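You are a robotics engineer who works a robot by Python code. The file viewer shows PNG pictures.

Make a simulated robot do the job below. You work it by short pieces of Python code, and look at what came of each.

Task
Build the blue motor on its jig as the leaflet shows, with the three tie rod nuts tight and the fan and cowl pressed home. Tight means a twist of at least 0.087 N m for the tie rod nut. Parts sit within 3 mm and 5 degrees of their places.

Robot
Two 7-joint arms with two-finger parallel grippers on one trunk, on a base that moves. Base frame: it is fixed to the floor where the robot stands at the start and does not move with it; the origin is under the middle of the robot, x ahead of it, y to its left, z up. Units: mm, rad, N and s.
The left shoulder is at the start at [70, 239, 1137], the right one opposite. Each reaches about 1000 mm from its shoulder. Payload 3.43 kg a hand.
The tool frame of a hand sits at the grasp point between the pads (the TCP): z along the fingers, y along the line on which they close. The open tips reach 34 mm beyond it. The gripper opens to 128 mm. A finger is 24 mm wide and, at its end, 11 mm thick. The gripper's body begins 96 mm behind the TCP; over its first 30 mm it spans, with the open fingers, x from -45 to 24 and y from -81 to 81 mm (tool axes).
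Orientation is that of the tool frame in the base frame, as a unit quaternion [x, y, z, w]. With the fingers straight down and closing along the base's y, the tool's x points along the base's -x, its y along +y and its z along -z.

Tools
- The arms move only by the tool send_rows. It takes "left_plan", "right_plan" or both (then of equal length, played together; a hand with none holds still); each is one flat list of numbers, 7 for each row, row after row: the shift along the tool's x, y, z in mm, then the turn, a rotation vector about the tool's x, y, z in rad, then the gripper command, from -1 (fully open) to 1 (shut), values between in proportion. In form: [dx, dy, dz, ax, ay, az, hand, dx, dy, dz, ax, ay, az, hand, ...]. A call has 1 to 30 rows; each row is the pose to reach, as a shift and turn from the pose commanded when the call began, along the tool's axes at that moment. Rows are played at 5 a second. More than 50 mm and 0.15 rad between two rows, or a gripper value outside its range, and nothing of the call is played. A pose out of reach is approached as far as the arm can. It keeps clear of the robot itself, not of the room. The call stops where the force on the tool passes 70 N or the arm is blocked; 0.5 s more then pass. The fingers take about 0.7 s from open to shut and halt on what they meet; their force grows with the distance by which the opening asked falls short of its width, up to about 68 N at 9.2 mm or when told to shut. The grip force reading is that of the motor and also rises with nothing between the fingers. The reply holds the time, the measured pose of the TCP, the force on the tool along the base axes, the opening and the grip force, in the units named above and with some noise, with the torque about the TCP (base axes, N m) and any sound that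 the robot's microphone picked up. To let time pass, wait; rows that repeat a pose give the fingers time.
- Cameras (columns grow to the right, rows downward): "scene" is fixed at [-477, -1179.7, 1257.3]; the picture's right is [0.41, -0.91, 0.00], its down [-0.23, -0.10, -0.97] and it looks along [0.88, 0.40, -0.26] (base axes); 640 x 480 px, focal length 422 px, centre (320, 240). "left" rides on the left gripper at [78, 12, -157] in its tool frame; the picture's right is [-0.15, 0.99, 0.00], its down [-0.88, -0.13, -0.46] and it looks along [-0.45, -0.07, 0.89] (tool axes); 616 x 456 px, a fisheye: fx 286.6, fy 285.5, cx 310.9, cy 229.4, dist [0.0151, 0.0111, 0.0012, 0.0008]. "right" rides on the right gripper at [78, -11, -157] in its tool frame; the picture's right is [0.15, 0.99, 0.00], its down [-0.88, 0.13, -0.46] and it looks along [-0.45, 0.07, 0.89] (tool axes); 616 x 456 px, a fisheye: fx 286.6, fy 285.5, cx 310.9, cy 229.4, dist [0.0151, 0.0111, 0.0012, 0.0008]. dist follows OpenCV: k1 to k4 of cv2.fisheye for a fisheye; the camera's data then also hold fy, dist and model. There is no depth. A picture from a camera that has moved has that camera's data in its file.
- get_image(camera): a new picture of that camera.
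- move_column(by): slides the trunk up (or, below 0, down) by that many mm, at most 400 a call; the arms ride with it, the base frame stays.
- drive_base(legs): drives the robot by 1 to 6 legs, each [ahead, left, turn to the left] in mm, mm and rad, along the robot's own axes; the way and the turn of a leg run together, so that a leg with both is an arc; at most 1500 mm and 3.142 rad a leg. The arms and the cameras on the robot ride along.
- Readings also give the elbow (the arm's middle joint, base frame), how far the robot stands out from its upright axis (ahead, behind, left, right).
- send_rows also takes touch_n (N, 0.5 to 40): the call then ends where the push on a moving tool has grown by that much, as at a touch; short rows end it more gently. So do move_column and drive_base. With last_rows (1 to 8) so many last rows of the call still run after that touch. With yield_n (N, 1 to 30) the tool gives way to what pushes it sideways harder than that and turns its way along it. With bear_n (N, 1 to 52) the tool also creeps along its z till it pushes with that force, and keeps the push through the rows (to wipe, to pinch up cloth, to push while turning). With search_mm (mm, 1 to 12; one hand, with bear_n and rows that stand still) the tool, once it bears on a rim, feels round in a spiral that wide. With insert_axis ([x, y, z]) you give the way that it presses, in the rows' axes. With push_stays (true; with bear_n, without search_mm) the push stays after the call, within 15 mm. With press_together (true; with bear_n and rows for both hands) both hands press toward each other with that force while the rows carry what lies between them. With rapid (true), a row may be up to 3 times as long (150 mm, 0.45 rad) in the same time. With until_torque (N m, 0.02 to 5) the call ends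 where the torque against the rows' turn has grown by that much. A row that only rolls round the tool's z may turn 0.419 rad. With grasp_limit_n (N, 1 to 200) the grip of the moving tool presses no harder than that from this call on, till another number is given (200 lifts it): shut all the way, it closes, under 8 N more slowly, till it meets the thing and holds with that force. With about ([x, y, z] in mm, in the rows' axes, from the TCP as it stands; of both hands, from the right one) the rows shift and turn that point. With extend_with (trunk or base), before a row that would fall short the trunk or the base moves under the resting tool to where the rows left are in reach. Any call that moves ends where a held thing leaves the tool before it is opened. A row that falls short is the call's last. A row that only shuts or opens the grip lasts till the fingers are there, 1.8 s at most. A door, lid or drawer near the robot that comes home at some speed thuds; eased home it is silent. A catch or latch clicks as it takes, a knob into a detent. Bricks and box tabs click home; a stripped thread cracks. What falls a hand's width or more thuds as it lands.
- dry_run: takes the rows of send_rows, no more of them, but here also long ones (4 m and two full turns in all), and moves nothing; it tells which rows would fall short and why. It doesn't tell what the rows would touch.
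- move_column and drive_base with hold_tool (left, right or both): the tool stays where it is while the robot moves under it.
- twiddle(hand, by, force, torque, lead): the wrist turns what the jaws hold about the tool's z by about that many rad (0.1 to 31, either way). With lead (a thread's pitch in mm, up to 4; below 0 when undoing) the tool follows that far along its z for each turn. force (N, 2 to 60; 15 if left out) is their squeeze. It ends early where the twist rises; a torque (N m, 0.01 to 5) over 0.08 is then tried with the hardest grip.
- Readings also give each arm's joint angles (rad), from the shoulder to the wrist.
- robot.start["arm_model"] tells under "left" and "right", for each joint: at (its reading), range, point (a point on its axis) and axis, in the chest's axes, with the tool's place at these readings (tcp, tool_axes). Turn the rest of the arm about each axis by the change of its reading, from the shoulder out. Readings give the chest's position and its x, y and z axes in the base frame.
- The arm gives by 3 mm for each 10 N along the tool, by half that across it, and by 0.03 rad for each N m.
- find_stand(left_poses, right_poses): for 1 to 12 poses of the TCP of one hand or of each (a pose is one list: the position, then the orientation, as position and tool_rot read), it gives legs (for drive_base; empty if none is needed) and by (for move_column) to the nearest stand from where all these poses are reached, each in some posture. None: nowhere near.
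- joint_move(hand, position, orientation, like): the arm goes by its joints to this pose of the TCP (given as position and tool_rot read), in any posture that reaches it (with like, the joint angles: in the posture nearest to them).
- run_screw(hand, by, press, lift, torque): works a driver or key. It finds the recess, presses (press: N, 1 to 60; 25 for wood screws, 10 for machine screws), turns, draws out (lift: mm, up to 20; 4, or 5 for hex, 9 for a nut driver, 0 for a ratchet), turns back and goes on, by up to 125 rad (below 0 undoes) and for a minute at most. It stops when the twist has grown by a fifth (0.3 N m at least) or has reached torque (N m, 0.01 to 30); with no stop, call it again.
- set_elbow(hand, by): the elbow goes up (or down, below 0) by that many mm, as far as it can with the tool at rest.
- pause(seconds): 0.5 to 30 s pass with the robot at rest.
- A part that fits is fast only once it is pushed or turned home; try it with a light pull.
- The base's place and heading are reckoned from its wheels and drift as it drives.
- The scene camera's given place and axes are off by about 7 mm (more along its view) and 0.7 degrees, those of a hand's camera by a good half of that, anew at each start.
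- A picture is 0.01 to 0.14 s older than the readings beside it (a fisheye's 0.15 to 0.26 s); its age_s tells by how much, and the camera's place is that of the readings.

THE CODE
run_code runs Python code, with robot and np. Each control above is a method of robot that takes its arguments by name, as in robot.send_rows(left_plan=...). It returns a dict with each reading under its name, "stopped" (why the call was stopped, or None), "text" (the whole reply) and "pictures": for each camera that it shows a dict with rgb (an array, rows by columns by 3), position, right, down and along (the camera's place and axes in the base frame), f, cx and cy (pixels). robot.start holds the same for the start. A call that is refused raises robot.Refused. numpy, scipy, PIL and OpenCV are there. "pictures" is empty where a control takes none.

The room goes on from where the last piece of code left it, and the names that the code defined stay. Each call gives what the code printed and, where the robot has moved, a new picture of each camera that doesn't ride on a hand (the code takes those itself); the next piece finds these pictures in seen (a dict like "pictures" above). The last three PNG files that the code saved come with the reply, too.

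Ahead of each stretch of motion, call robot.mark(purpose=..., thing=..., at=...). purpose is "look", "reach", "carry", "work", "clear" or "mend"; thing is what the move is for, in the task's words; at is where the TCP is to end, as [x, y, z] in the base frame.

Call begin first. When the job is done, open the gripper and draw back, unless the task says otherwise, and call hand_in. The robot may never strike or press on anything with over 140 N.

Request:
begin()

```text
The code runs in /workdir/runs/start0.
time_s: 0.0
left_position: [552.9, -24.7, 1114.2]
left_tool_rot: [0.001, 1.0, 0.001, 0.0]
left_wrist_force: [0.0, -1.0, 0.2]
left_ft_torque: [-0.02, 0.05, 0.02]
left_opening: 127.8
left_grip_force: 0.1
left_joint angles: [1.799, 0.192, -1.292, 1.588, -1.332, 1.88, -1.676]
left_elbow: [482.7, 289.2, 1242.6]
right_position: [432.9, -351.6, 1118.3]
right_tool_rot: [0.0, 1.0, 0.002, -0.001]
right_wrist_force: [0.2, 0.1, -0.1]
right_ft_torque: [-0.04, 0.03, 0.0]
right_opening: 127.9
right_grip_force: 0.1
right_joint angles: [-0.246, 2.265, 0.503, 2.133, -0.909, 1.36, -2.388]
right_elbow: [166.9, -561.5, 1408.2]
trunk travel left (down, up): [-617.0, 323.0]
robot x, y, heading: [3.2, -1.1, 0.002]
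stands out: [598.0, 299.0, 360.0, 649.0]
chest position: [4.4, -0.9, 1136.5]
chest axes: [[1.0, 0.0, -0.0036], [0.0, 1.0, 0.0014], [0.0036, -0.0014, 1.0]]
at 0 s; pictures: scene
```

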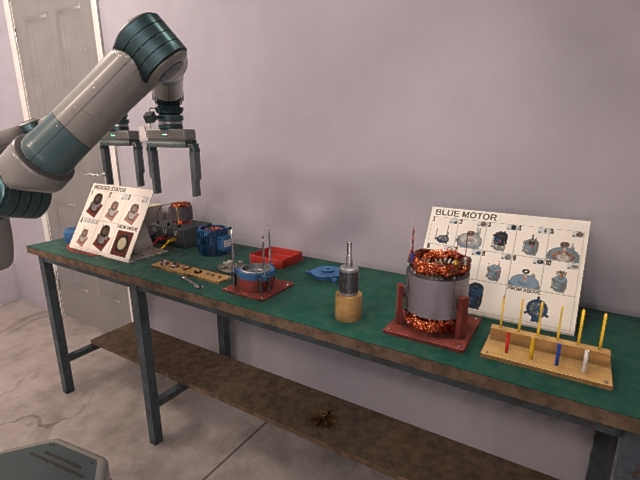

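```python
from PIL import Image
import json
def show(p,name,scale=1,crop=None):
    im=Image.fromarray(p['rgb'] if isinstance(p,dict) else p)
    if crop: im=im.crop(crop)
    if scale!=1: im=im.resize((int(im.width*scale),int(im.height*scale)),Image.LANCZOS)
    im.save(name)
print(robot.start.keys())
print({k:v for k,v in robot.start.items() if k not in('pictures',)})
S=robot.get_image(camera='scene'); L=robot.get_image(camera='left'); R=robot.get_image(camera='right')
for r in (S,L,R):
    for k,p in r['pictures'].items(): print(k,{a:b for a,b in p.items() if a!='rgb'})
S0=S['pictures']['scene'];L0=L['pictures']['left'];R0=R['pictures']['right']
show(S0,'s.png',2.5);show(L0,'l.png',2);show(R0,'r.png',2)
```

```text
dict_keys(['stopped', 'text', 'time_s', 'left_position', 'left_tool_rot', 'left_wrist_force', 'left_ft_torque', 'left_opening', 'left_grip_force', 'left_joint angles', 'left_elbow', 'right_position', 'right_tool_rot', 'right_wrist_force', 'right_ft_torque', 'right_opening', 'right_grip_force', 'right_joint angles', 'right_elbow', 'trunk travel left (down, up)', 'robot x, y, heading', 'stands out', 'chest position', 'chest axes', 'pictures', 'arm_model'])
{'stopped': None, 'text': 'time_s: 0.0\nleft_position: [552.9, -24.7, 1114.2]\nleft_tool_rot: [0.001, 1.0, 0.001, 0.0]\nleft_wrist_force: [0.0, -1.0, 0.2]\nleft_ft_torque: [-0.02, 0.05, 0.02]\nleft_opening: 127.8\nleft_grip_force: 0.1\nleft_joint angles: [1.799, 0.192, -1.292, 1.588, -1.332, 1.88, -1.676]\nleft_elbow: [482.7, 289.2, 1242.6]\nright_position: [432.9, -351.6, 1118.3]\nright_tool_rot: [0.0, 1.0, 0.002, -0.001]\nright_wrist_force: [0.2, 0.1, -0.1]\nright_ft_torque: [-0.04, 0.03, 0.0]\nright_opening: 127.9\nright_grip_force: 0.1\nright_joint angles: [-0.246, 2.265, 0.503, 2.133, -0.909, 1.36, -2.388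]\nright_elbow: [166.9, -561.5, 1408.2]\ntrunk travel left (down, up): [-617.0, 323.0]\nrobot x, y, heading: [3.2, -1.1, 0.002]\nstands out: [598.0, 299.0, 360.0, 649.0]\nchest position: [4.4, -0.9, 1136.5]\nchest axes: [[1.0, 0.0, -0.0036], [0.0, 1.0, 0.0014], [0.0036, -0.0014, 1.0]]', 'time_s': 0.0, 'left_position': [552.9, -24.7, 1114.2], 'left_tool_rot': [0.001, 1.0, 0.001, 0.0], 'left_wrist_force': [0.0, -1.0, 0.2], 'left_ft_torque': [-0.02, 0.05, 0.02], 'left_opening': 127.8, 'left_grip_force': 0.1, 'left_joint angles': [1.799, 0.192, -1.292, 1.588, -1.332, 1.88, -1.676], 'left_elbow': [482.7, 289.2, 1242.6], 'right_position': [432.9, -351.6, 1118.3], 'right_tool_rot': [0.0, 1.0, 0.002, -0.001], 'right_wrist_force': [0.2, 0.1, -0.1], 'right_ft_torque': [-0.04, 0.03, 0.0], 'right_opening': 127.9, 'right_grip_force': 0.1, 'right_joint angles': [-0.246, 2.265, 0.503, 2.133, -0.909, 1.36, -2.388], 'right_elbow': [166.9, -561.5, 1408.2], 'trunk travel left (down, up)': [-617.0, 323.0], 'robot x, y, heading': [3.2, -1.1, 0.002], 'stands out': [598.0, 299.0, 360.0, 649.0], 'chest position': [4.4, -0.9, 1136.5], 'chest axes': [[1.0, 0.0, -0.0036], [0.0, 1.0, 0.0014], [0.0036, -0.0014, 1.0]], 'arm_model': {'left': {'at': [1.79961, 0.19111, -1.29224, 1.58877, -1.33186, 1.88024, -1.67552], 'range': [[-1.15192, 2.96706], [-0.40143, 2.56563], [-2.56563, 2.56563], [0.03491, 2.51327], [-2.86234, 2.86234], [-2.00713, 2.00713], [-3.00197, 3.00197]], 'point': [[65.9, 164.9, 0.4], [65.9, 241.1, 0.3], [188.7, 265.5, 29.3], [479.0, 291.8, 107.1], [520.7, 195.5, 147.7], [543.0, -21.2, 218.0], [543.3, -21.3, 163.0]], 'axis': [[0.0, -1.0, 0.0014], [-0.2303, 0.0014, 0.9731], [-0.9554, -0.1903, -0.2258], [0.2722, -0.2713, -0.9232], [-0.0973, 0.9467, -0.3069], [0.9945, 0.1042, 0.0062], [-0.0065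, 0.0019, 1.0]], 'slides': [False, False, False, False, False, False, False], 'tcp': [544.5, -21.7, -18.0], 'tool_axes': [[-1.0, 0.0002, -0.0065], [0.0003, 1.0, -0.0019], [0.0065, -0.0019, -1.0]]}, 'right': {'at': [-0.24574, 2.26474, 0.50196, 2.13244, -0.90879, 1.36048, -2.38744], 'range': [[-1.15192, 2.96706], [-0.40143, 2.56563], [-2.56563, 2.56563], [0.03491, 2.51327], [-2.86234, 2.86234], [-2.00713, 2.00713], [-3.00197, 3.00197]], 'point': [[65.9, -161.7, 0.8], [65.9, -237.8, 0.9], [85.6, -336.5, 80.9], [162.3, -556.7, 272.3], [259.7, -500.4, 269.9], [423.1, -347.1, 222.8], [423.4, -347.2, 167.8]], 'axis': [[0.0, -1.0, 0.0014], [-0.9708, 0.0003, 0.2398], [0.1534, -0.7678, 0.6221], [-0.3056, 0.5618, 0.7688], [0.7137, 0.6696, -0.2057], [-0.685, 0.7285, -0.0051], [0.0059, -0.0015, -1.0]], 'slides': [False, False, False, False, False, False, False], 'tcp': [424.5, -347.5, -13.2], 'tool_axes': [[-1.0, -0.0005, -0.0059], [-0.0004, 1.0, -0.0015], [0.0059, -0.0015, -1.0]]}}}
scene {'position': array([ -477. , -1179.7,  1257.3]), 'right': array([ 0.41  , -0.9121,  0.    ]), 'down': array([-0.2331, -0.1048, -0.9668]), 'along': array([ 0.8818,  0.3964, -0.2556]), 'f': 421.7, 'cx': 320.0, 'cy': 240.0, 'age_s': 0.032}
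left {'position': array([ 475. ,  -13. , 1271.6]), 'right': array([0.1459, 0.9893, 0.0011]), 'down': array([ 0.8815, -0.1304,  0.4538]), 'along': array([ 0.4491, -0.0652, -0.8911]), 'f': 286.6, 'cx': 310.9, 'cy': 229.4, 'fy': 285.5, 'dist': array([0.0151, 0.0111, 0.0012, 0.0008]), 'model': 'fisheye', 'age_s': 0.229}
right {'position': array([ 355.8, -363.9, 1275.3]), 'right': array([-0.1478,  0.9891,  0.0028]), 'down': array([0.8812, 0.1305, 0.4545]), 'along': array([ 0.4491,  0.0696, -0.8907]), 'f': 286.6, 'cx': 310.9, 'cy': 229.4, 'fy': 285.5, 'dist': array([0.0151, 0.0111, 0.0012, 0.0008]), 'model': 'fisheye', 'age_s': 0.184}
at 0 s; pictures: s.png, l.png, r.png
```

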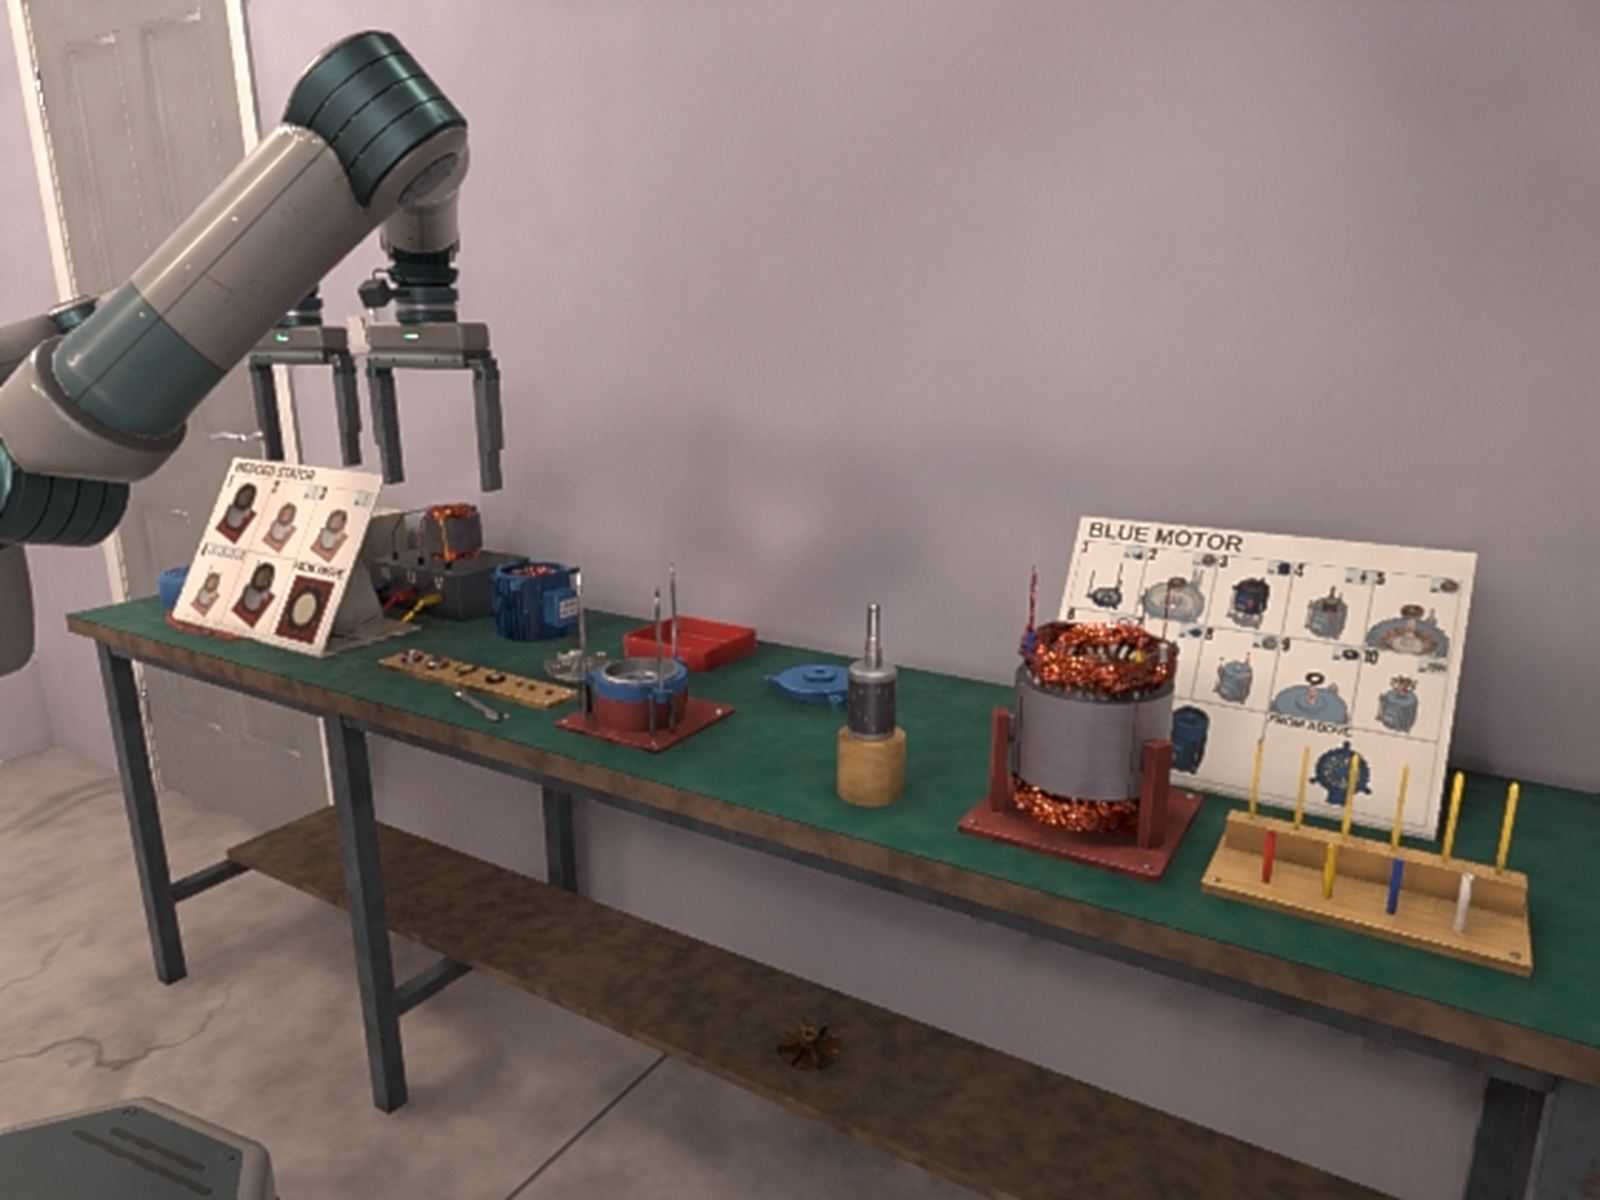

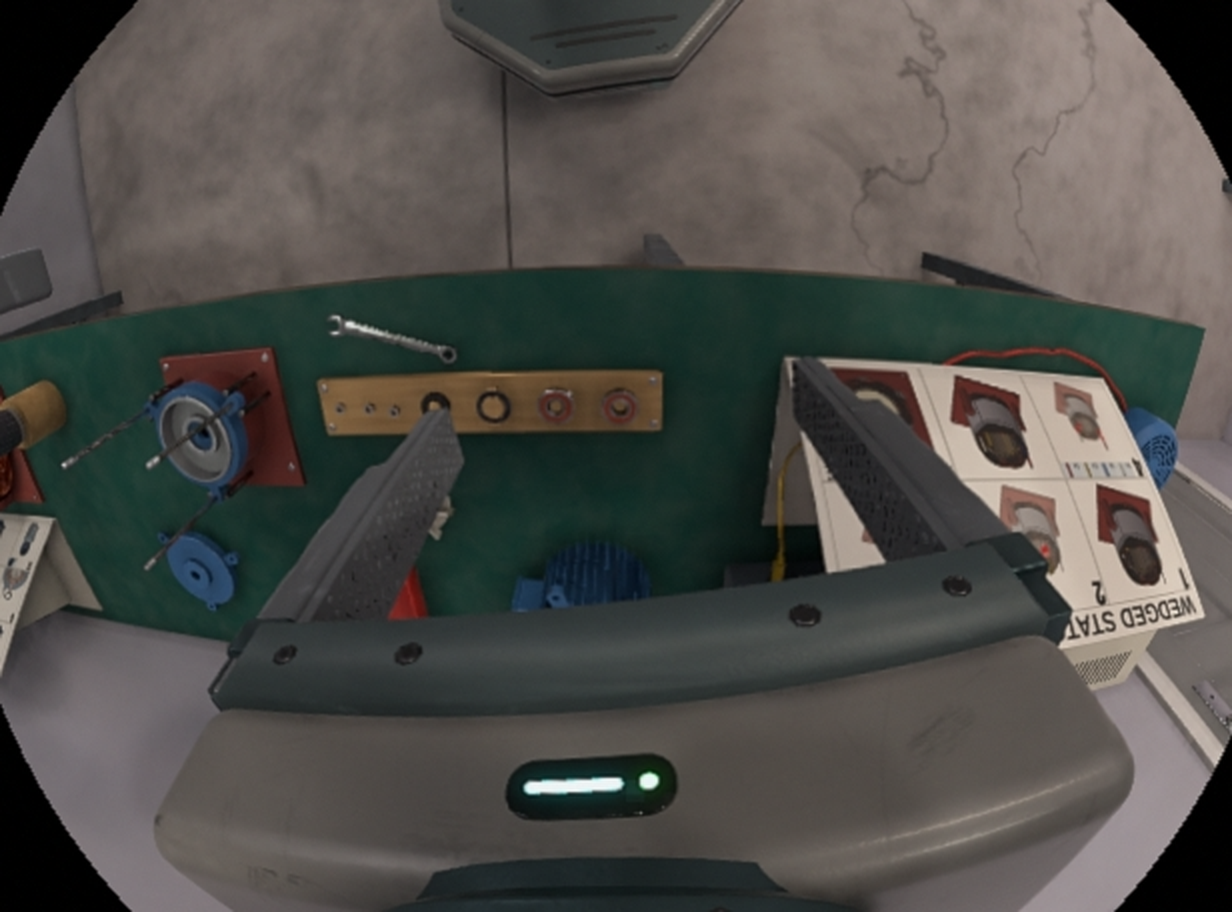

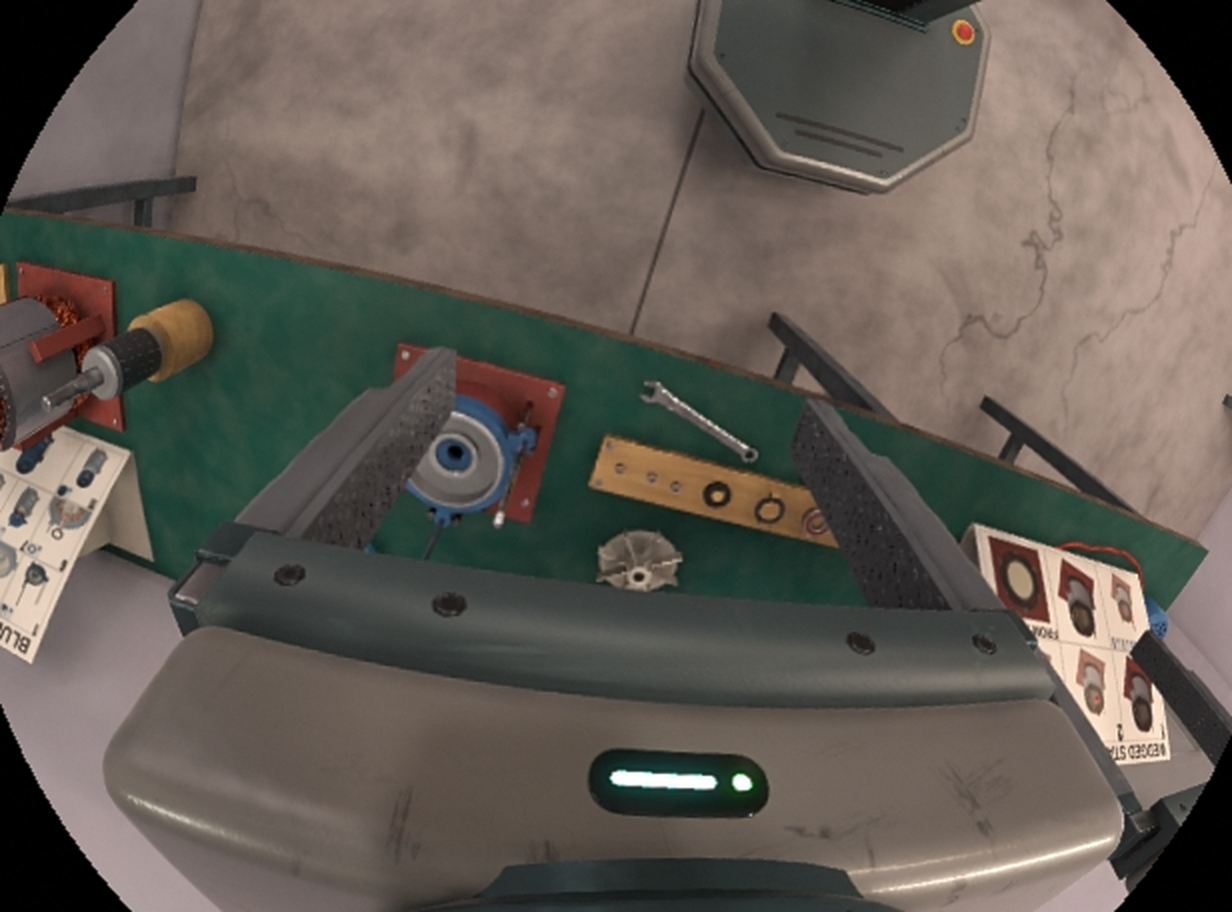

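```python
def grab(cam,n=1):
    ps=[robot.get_image(camera=cam)['pictures'][cam] for _ in range(n)]
    p=dict(ps[-1])
    if n>1:
        p['rgb']=np.clip(np.mean([q['rgb'].astype(float) for q in ps],0)+.5,0,255).astype(np.uint8)
        for k in('position','right','down','along'): p[k]=np.mean([q[k] for q in ps],0)
    return p
S0=grab('scene',8)
show(S0,'a.png',8,(410,195,600,345))
show(S0,'b.png',7,(140,190,380,330))
show(S0,'c.png',8,(20,170,220,290))
```

```text
at 0 s; pictures: a.png, b.png, c.png
```

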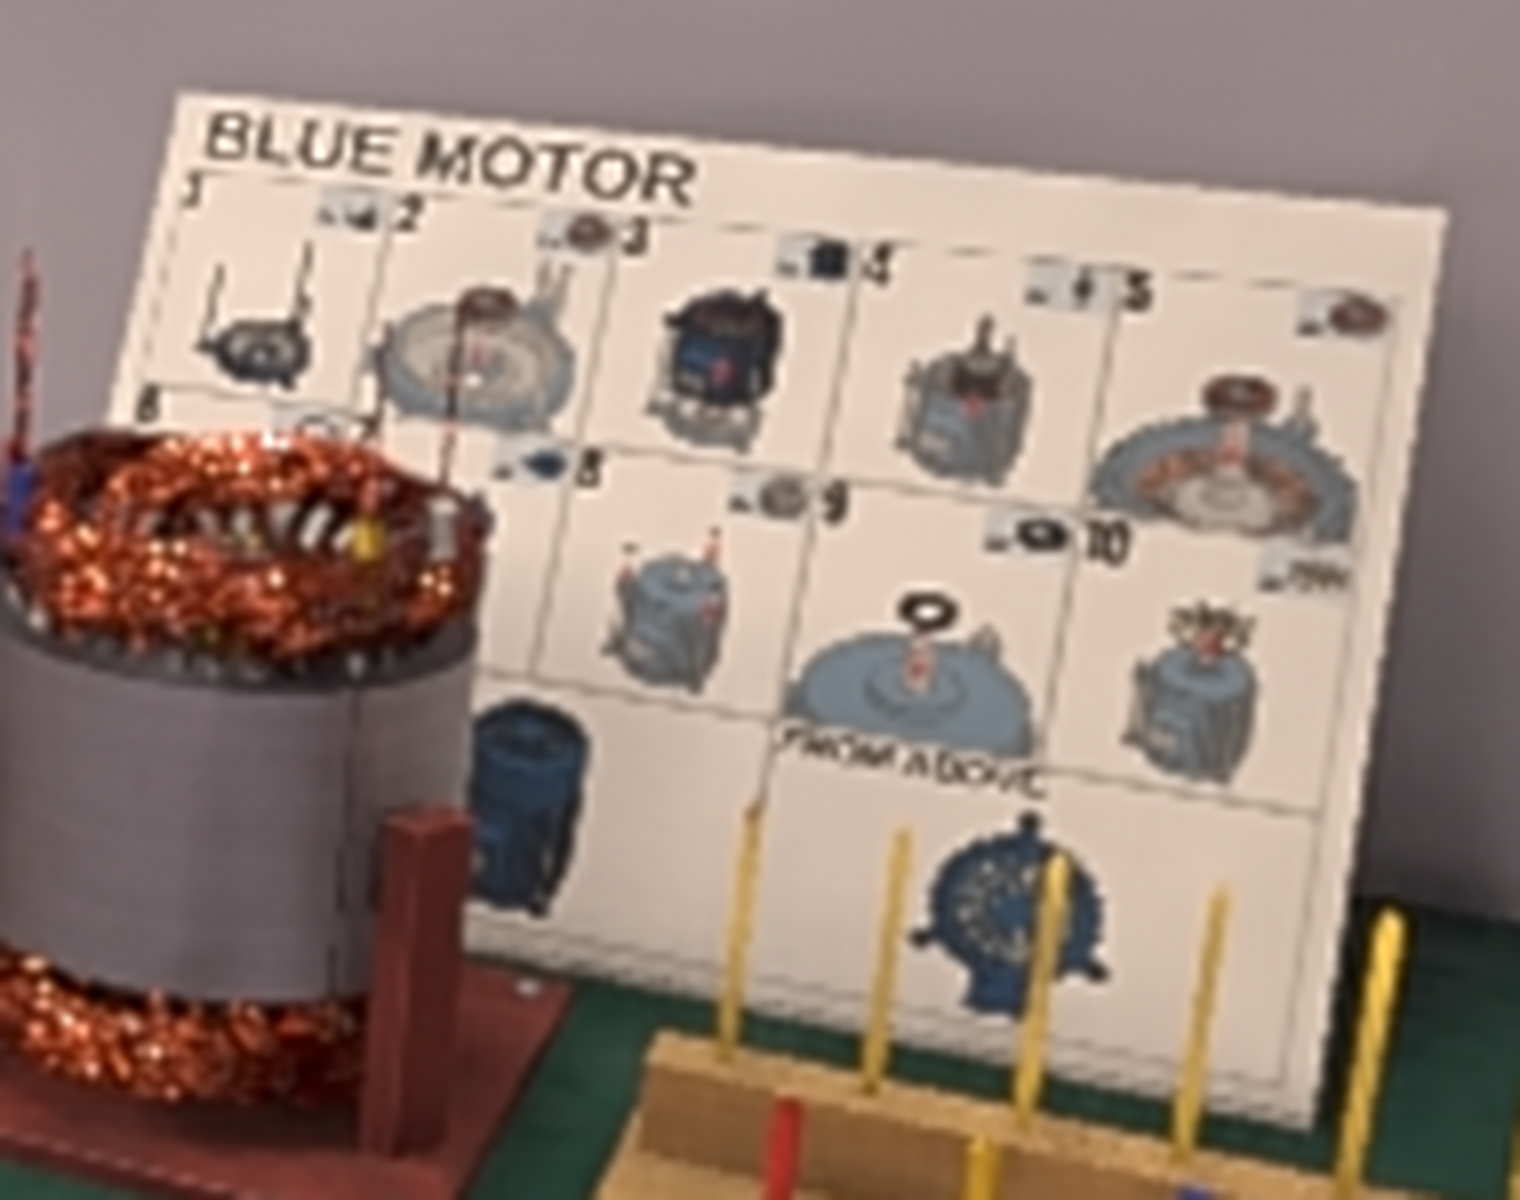

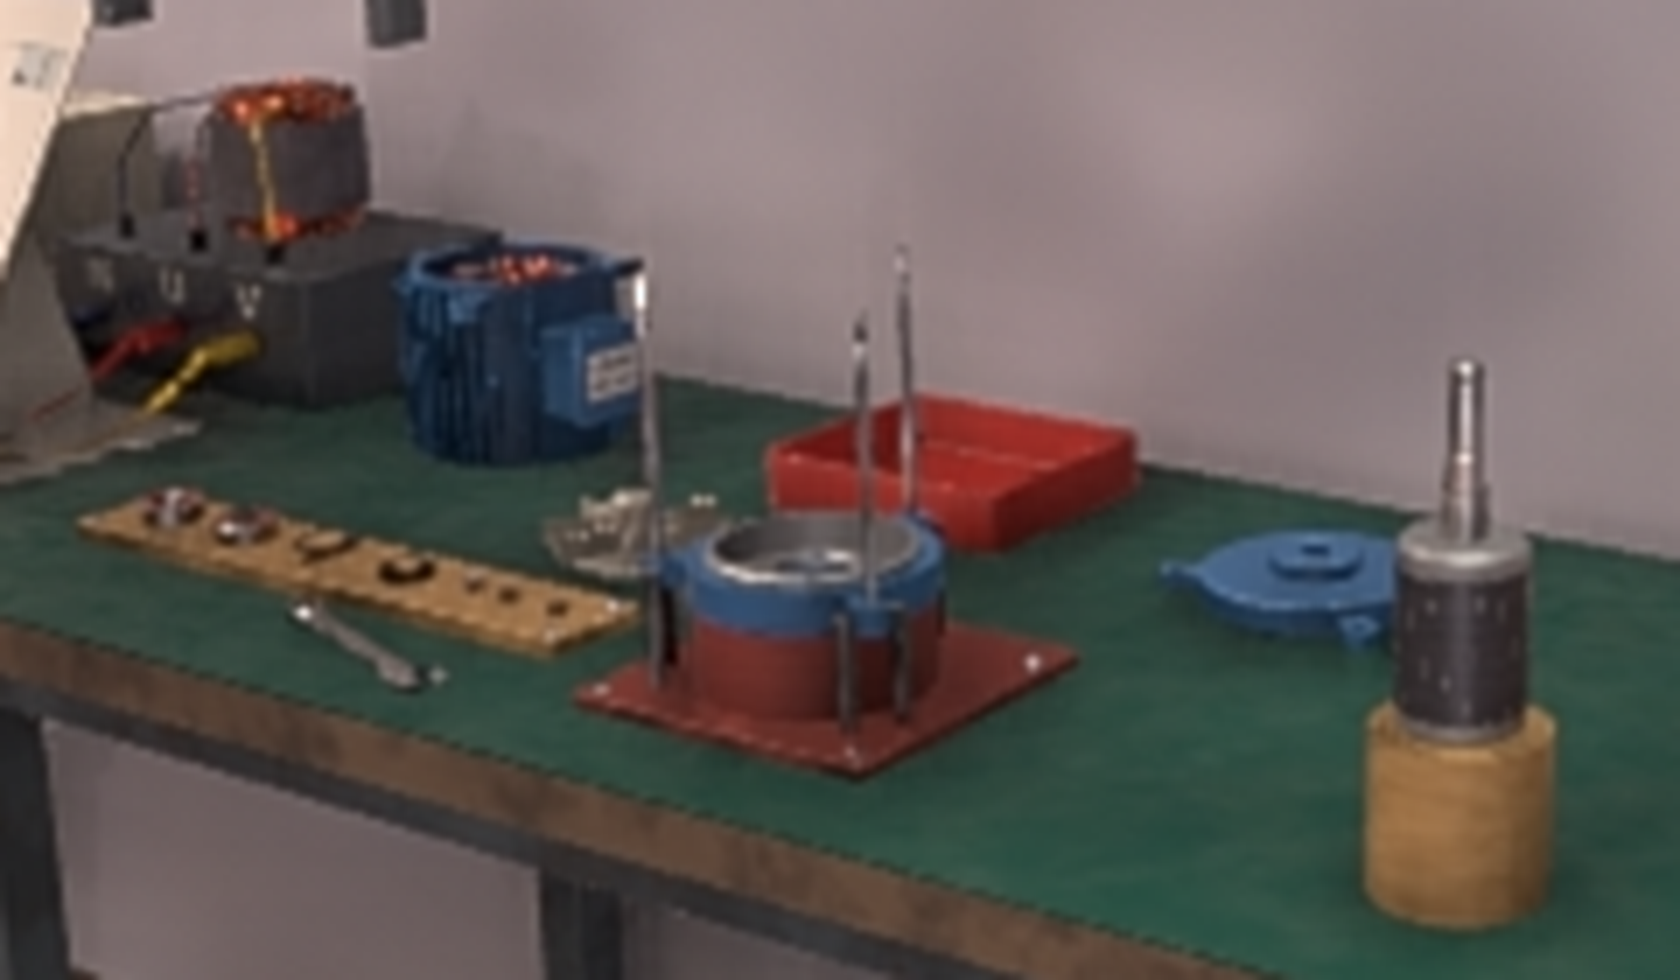

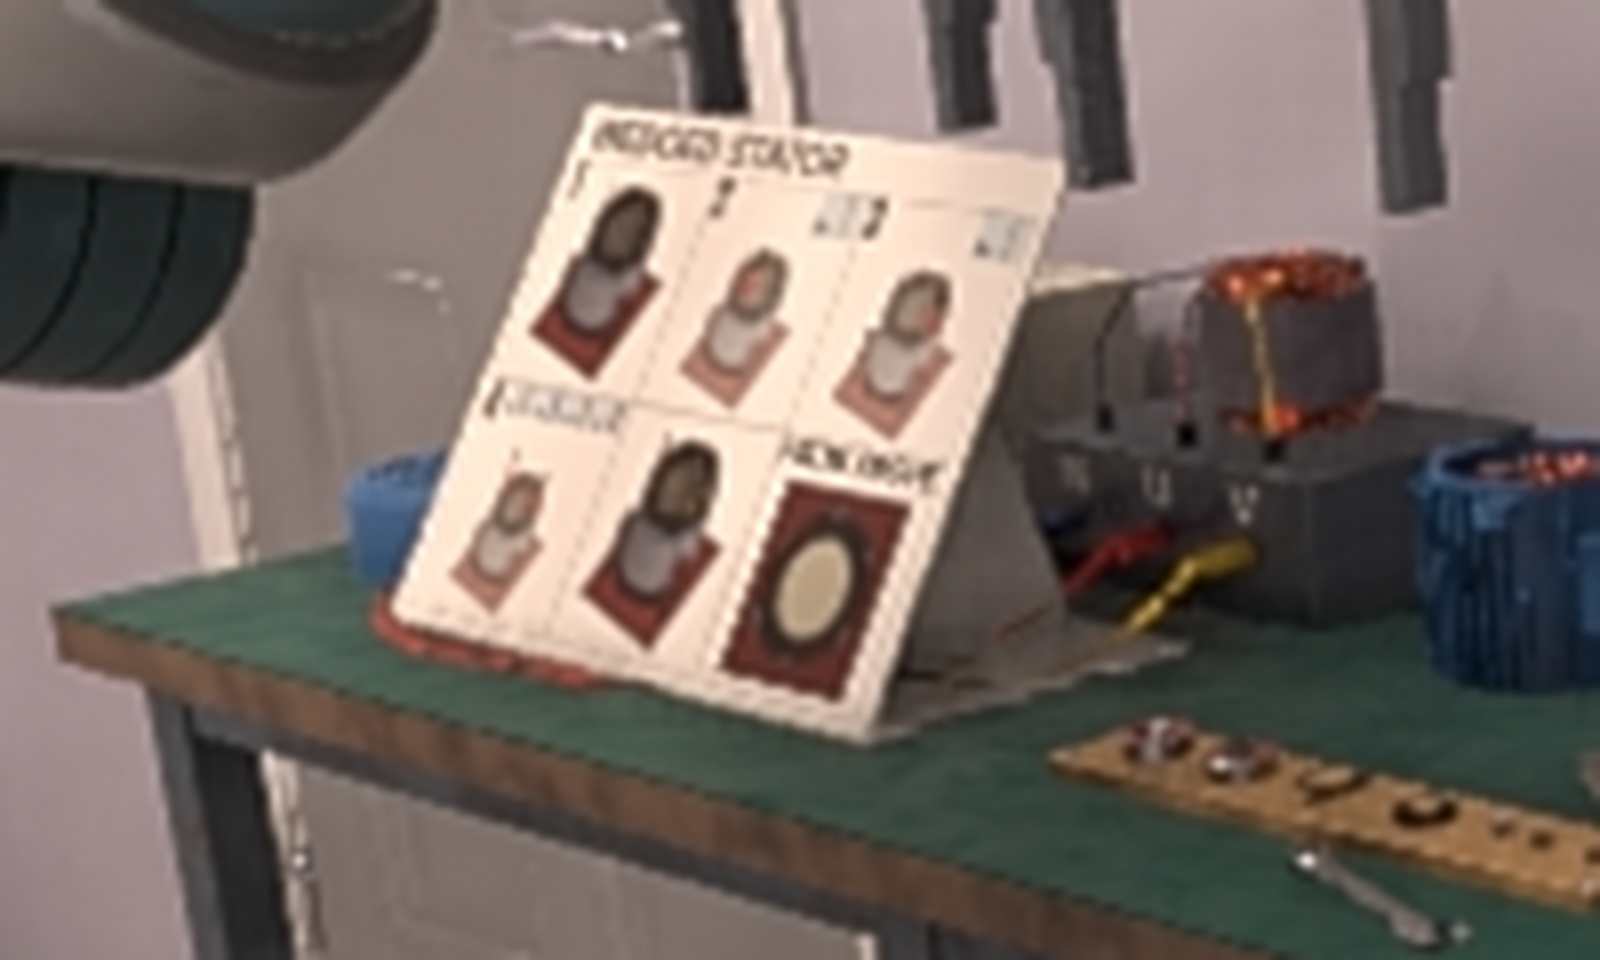

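```python
import cv2
from scipy.spatial.transform import Rotation as Rot, Slerp
from scipy.optimize import least_squares
np.set_printoptions(precision=3,suppress=True,linewidth=150)
def camR(p):
    M=np.array([p['right'],p['down'],p['along']]).T
    u,s,vt=np.linalg.svd(M); return u@vt
def ray(p,u,v):
    if p.get('model')=='fisheye':
        x=(u-p['cx'])/p['f'];y=(v-p['cy'])/p['fy'];td=np.hypot(x,y);k=p['dist'];t=td
        for _ in range(20):
            t=t-(t*(1+k[0]*t**2+k[1]*t**4+k[2]*t**6+k[3]*t**8)-td)/(1+3*k[0]*t**2+5*k[1]*t**4+7*k[2]*t**6+9*k[3]*t**8)
        d=np.array([np.sin(t)*x/max(td,1e-9),np.sin(t)*y/max(td,1e-9),np.cos(t)])
    else:
        d=np.array([(u-p['cx'])/p['f'],(v-p['cy'])/p['f'],1]);d/=np.linalg.norm(d)
    return camR(p)@d
def proj(p,X):
    X=np.asarray(X,float);c=(X-p['position'])@camR(p)
    if p.get('model')=='fisheye':
        r=np.hypot(c[...,0],c[...,1]);t=np.arctan2(r,c[...,2]);k=p['dist']
        td=t*(1+k[0]*t**2+k[1]*t**4+k[2]*t**6+k[3]*t**8);r=np.maximum(r,1e-9)
        return np.stack([p['cx']+p['f']*td*c[...,0]/r,p['cy']+p['fy']*td*c[...,1]/r],-1)
    return np.stack([p['cx']+p['f']*c[...,0]/c[...,2],p['cy']+p['f']*c[...,1]/c[...,2]],-1)
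def onz(p,u,v,z):
    d=ray(p,u,v);return p['position']+d*(z-p['position'][2])/d[2]
def tri(*obs):
    A=np.zeros((3,3));b=np.zeros(3)
    for p,u,v in obs:
        d=ray(p,u,v);M=np.eye(3)-np.outer(d,d);A+=M;b+=M@p['position']
    X=np.linalg.solve(A,b)
    return X,[float(np.round(np.linalg.norm(proj(p,X)-[u,v]),2)) for p,u,v in obs]
L0=grab('left',6);R0=grab('right',6)
show(L0,'a.png',5,(20,140,340,320))
show(R0,'b.png',5,(170,150,440,310))
show(R0,'c.png',7,(0,120,130,340))
for n,o in dict(nut1=[(L0,170.5,204),(R0,310,234.2)],nut3=[(L0,197.5,205),(R0,338,243.5)],wash=[(L0,246.5,203),(R0,384.5,254.5)],ring=[(L0,224,177),(R0,375,227)],jigscrew=[(L0,145.7,233.2),(R0,262,251.5)]).items():
    print(n,tri(*o))
```

```text
nut1 (array([ 627.171, -324.89 ,  765.151]), [1.39, 1.41])
nut3 (array([ 639.716, -264.68 ,  765.922]), [1.34, 1.3])
wash (array([ 650.009, -161.51 ,  771.083]), [1.66, 1.48])
ring (array([ 594.072, -195.784,  760.99 ]), [1.78, 1.65])
jigscrew (array([ 685.626, -419.264,  759.985]), [0.94, 0.99])
at 0 s; pictures: a.png, b.png, c.png
```

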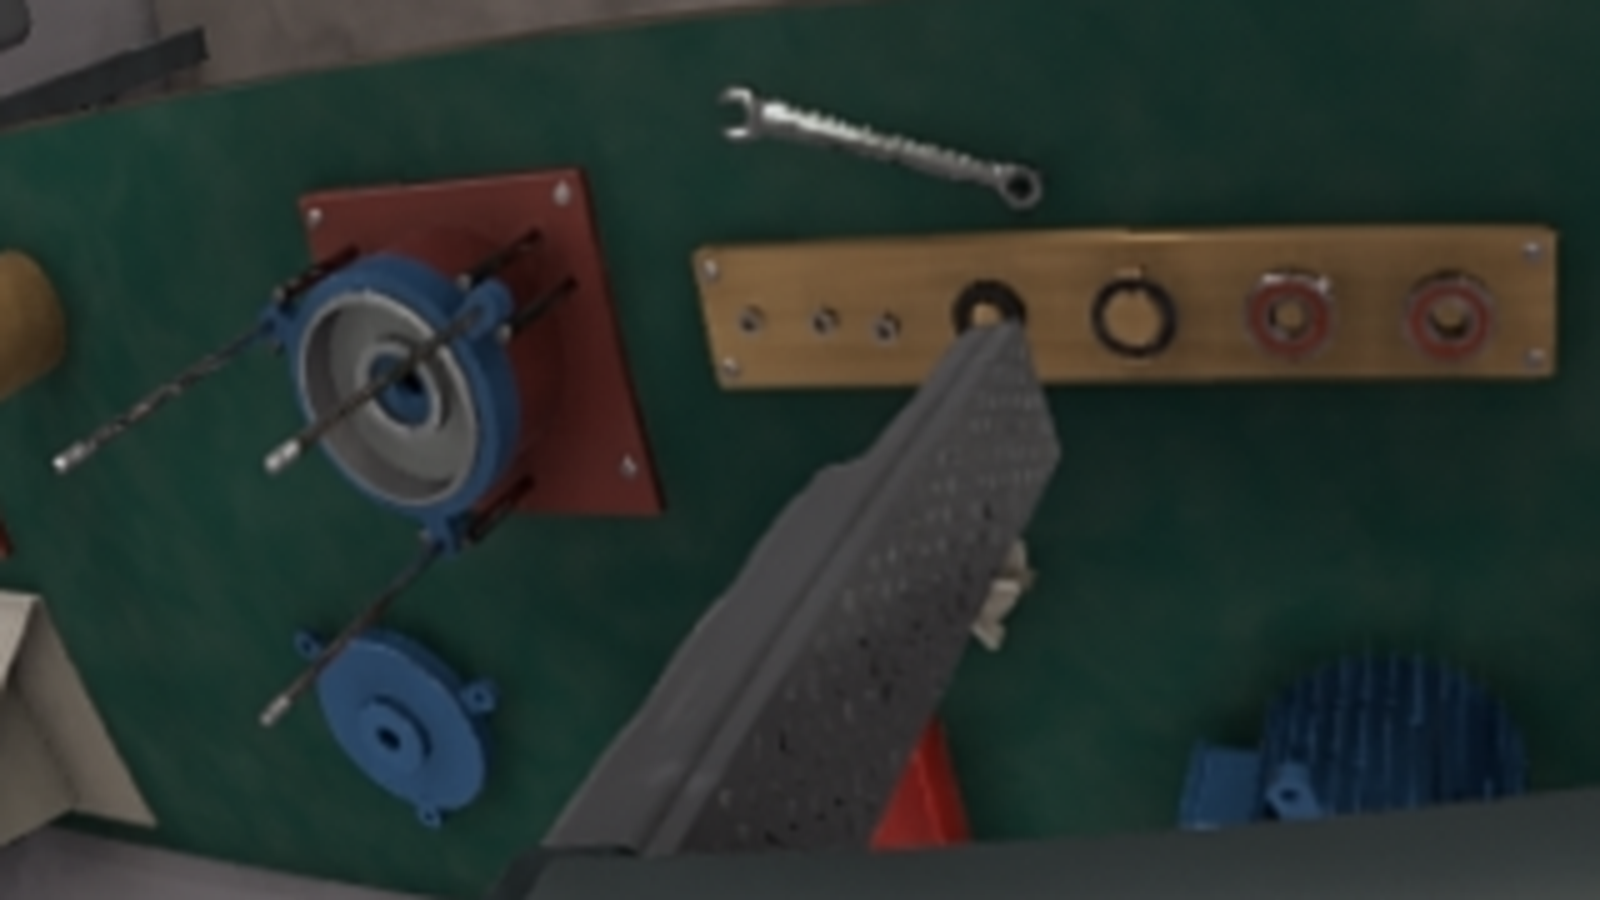

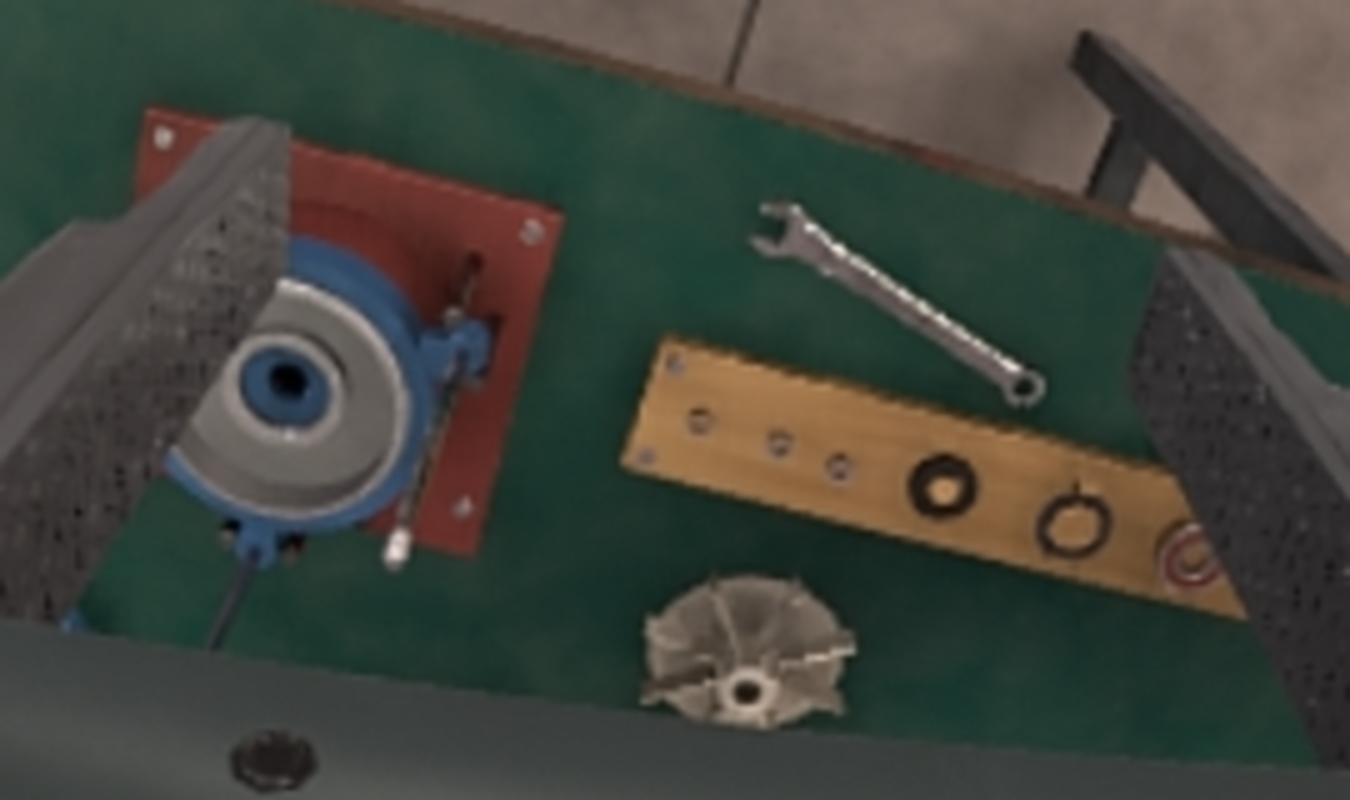

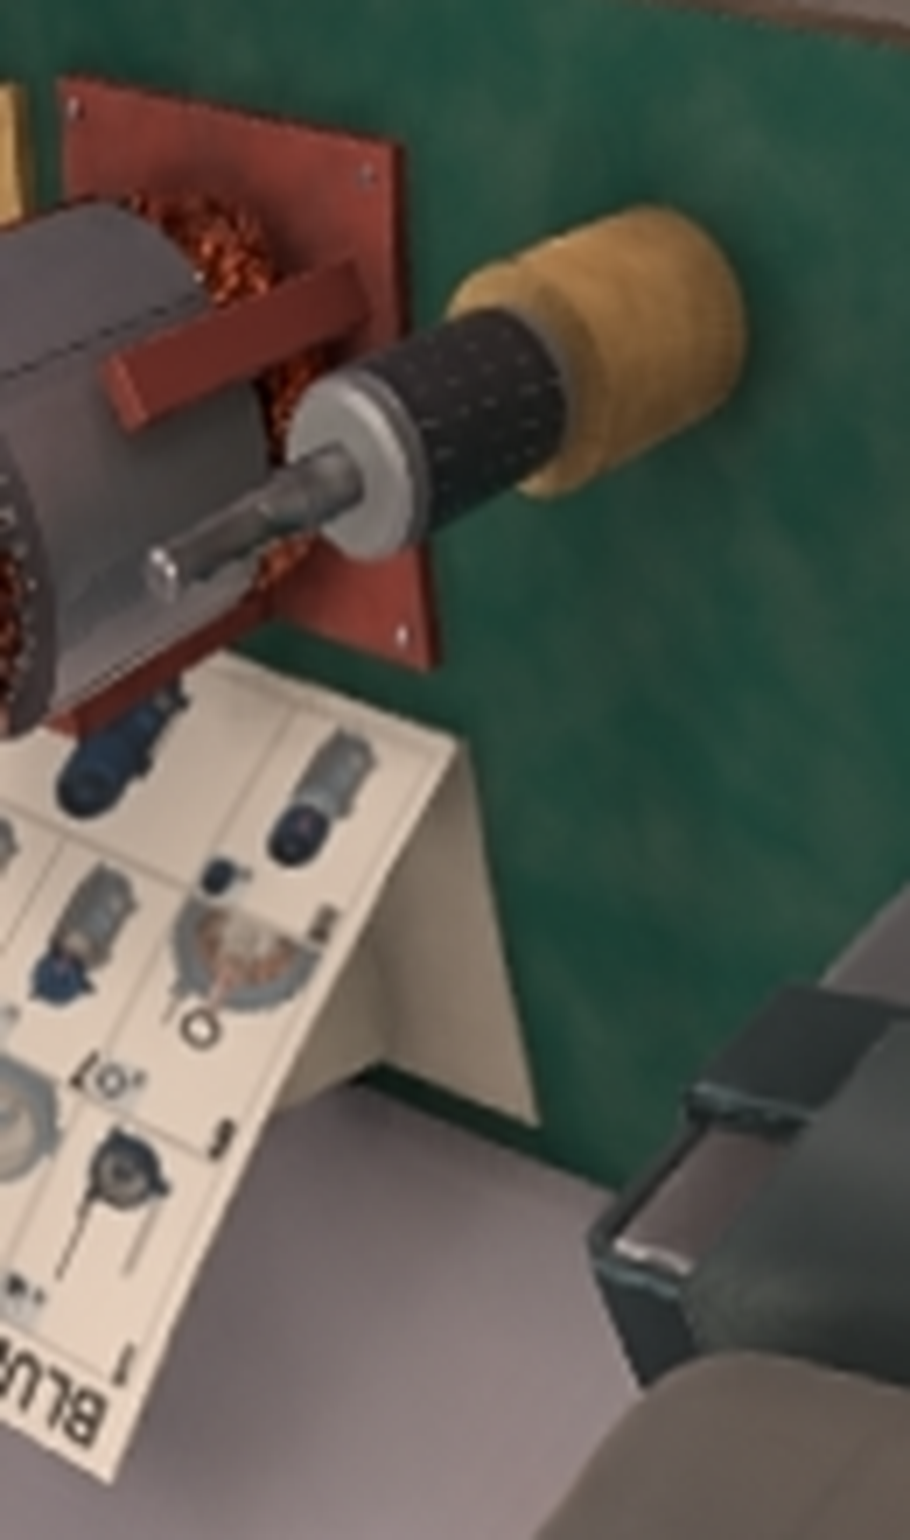

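```python
from PIL import ImageDraw
def ortho(p,z,x0,x1,y0,y1,res=1.0,grid=100,name=None,pts=()):
    # picture: up = +x, left = +y
    xs=np.arange(x1,x0,-res);ys=np.arange(y1,y0,-res)
    X=np.stack(list(np.meshgrid(xs,ys,indexing='ij'))+[np.full((len(xs),len(ys)),float(z))],-1)
    uv=proj(p,X).astype(np.float32)
    im=cv2.remap(p['rgb'],uv[...,0],uv[...,1],cv2.INTER_CUBIC)
    if name is None: return im
    I=Image.fromarray(im);d=ImageDraw.Draw(I,'RGBA')
    if grid:
        for x in np.arange(np.ceil(x0/grid)*grid,x1,grid):
            r=(x1-x)/res;d.line([(0,r),(I.width,r)],fill=(255,255,0,60));d.text((2,r),str(int(x)),fill=(255,255,0,255))
        for y in np.arange(np.ceil(y0/grid)*grid,y1,grid):
            c=(y1-y)/res;d.line([(c,0),(c,I.height)],fill=(255,255,0,60));d.text((c+2,2),str(int(y)),fill=(255,255,0,255))
    for q in pts:
        c=(y1-q[1])/res;r=(x1-q[0])/res;rr=(q[2] if len(q)>2 else 0)/res
        d.line([(c-4,r),(c+4,r)],fill=(0,255,0,255));d.line([(c,r-4),(c,r+4)],fill=(0,255,0,255))
        if rr: d.ellipse([c-rr,r-rr,c+rr,r+rr],outline=(0,255,0,200))
    I.save(name);return I
ortho(S0,755,200,1200,-1500,700,1.4,name='a.png')
ortho(L0,755,200,1200,-1500,700,1.4,name='b.png')
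ortho(R0,755,200,1200,-1500,700,1.4,name='c.png')
print('rotor top',tri((S0,349.5,242),(R0,23,201.5)))
print('leaf tl',tri((S0,432,206),(R0,15.5,331.5)))
print('rod1',tri((S0,231.3,228.5),(R0,249.3,262),(L0,74.5,232)))
print('rod2',tri((S0,262.5,234.5),(L0,32,232)))
print('rod3',tri((S0,268.3,225),(L0,73.5,283)))
```

```text
rotor top (array([ 526.471, -813.801,  971.144]), [0.38, 0.58])
leaf tl (array([ 839.202, -967.203, 1023.847]), [0.61, 0.77])
rod1 (array([ 578.852, -408.393,  956.684]), [1.84, 4.22, 2.88])
rod2 (array([ 564.412, -525.932,  954.948]), [1.06, 1.72])
rod3 (array([ 676.914, -478.158,  956.15 ]), [0.91, 1.57])
at 0 s; pictures: a.png, b.png, c.png
```

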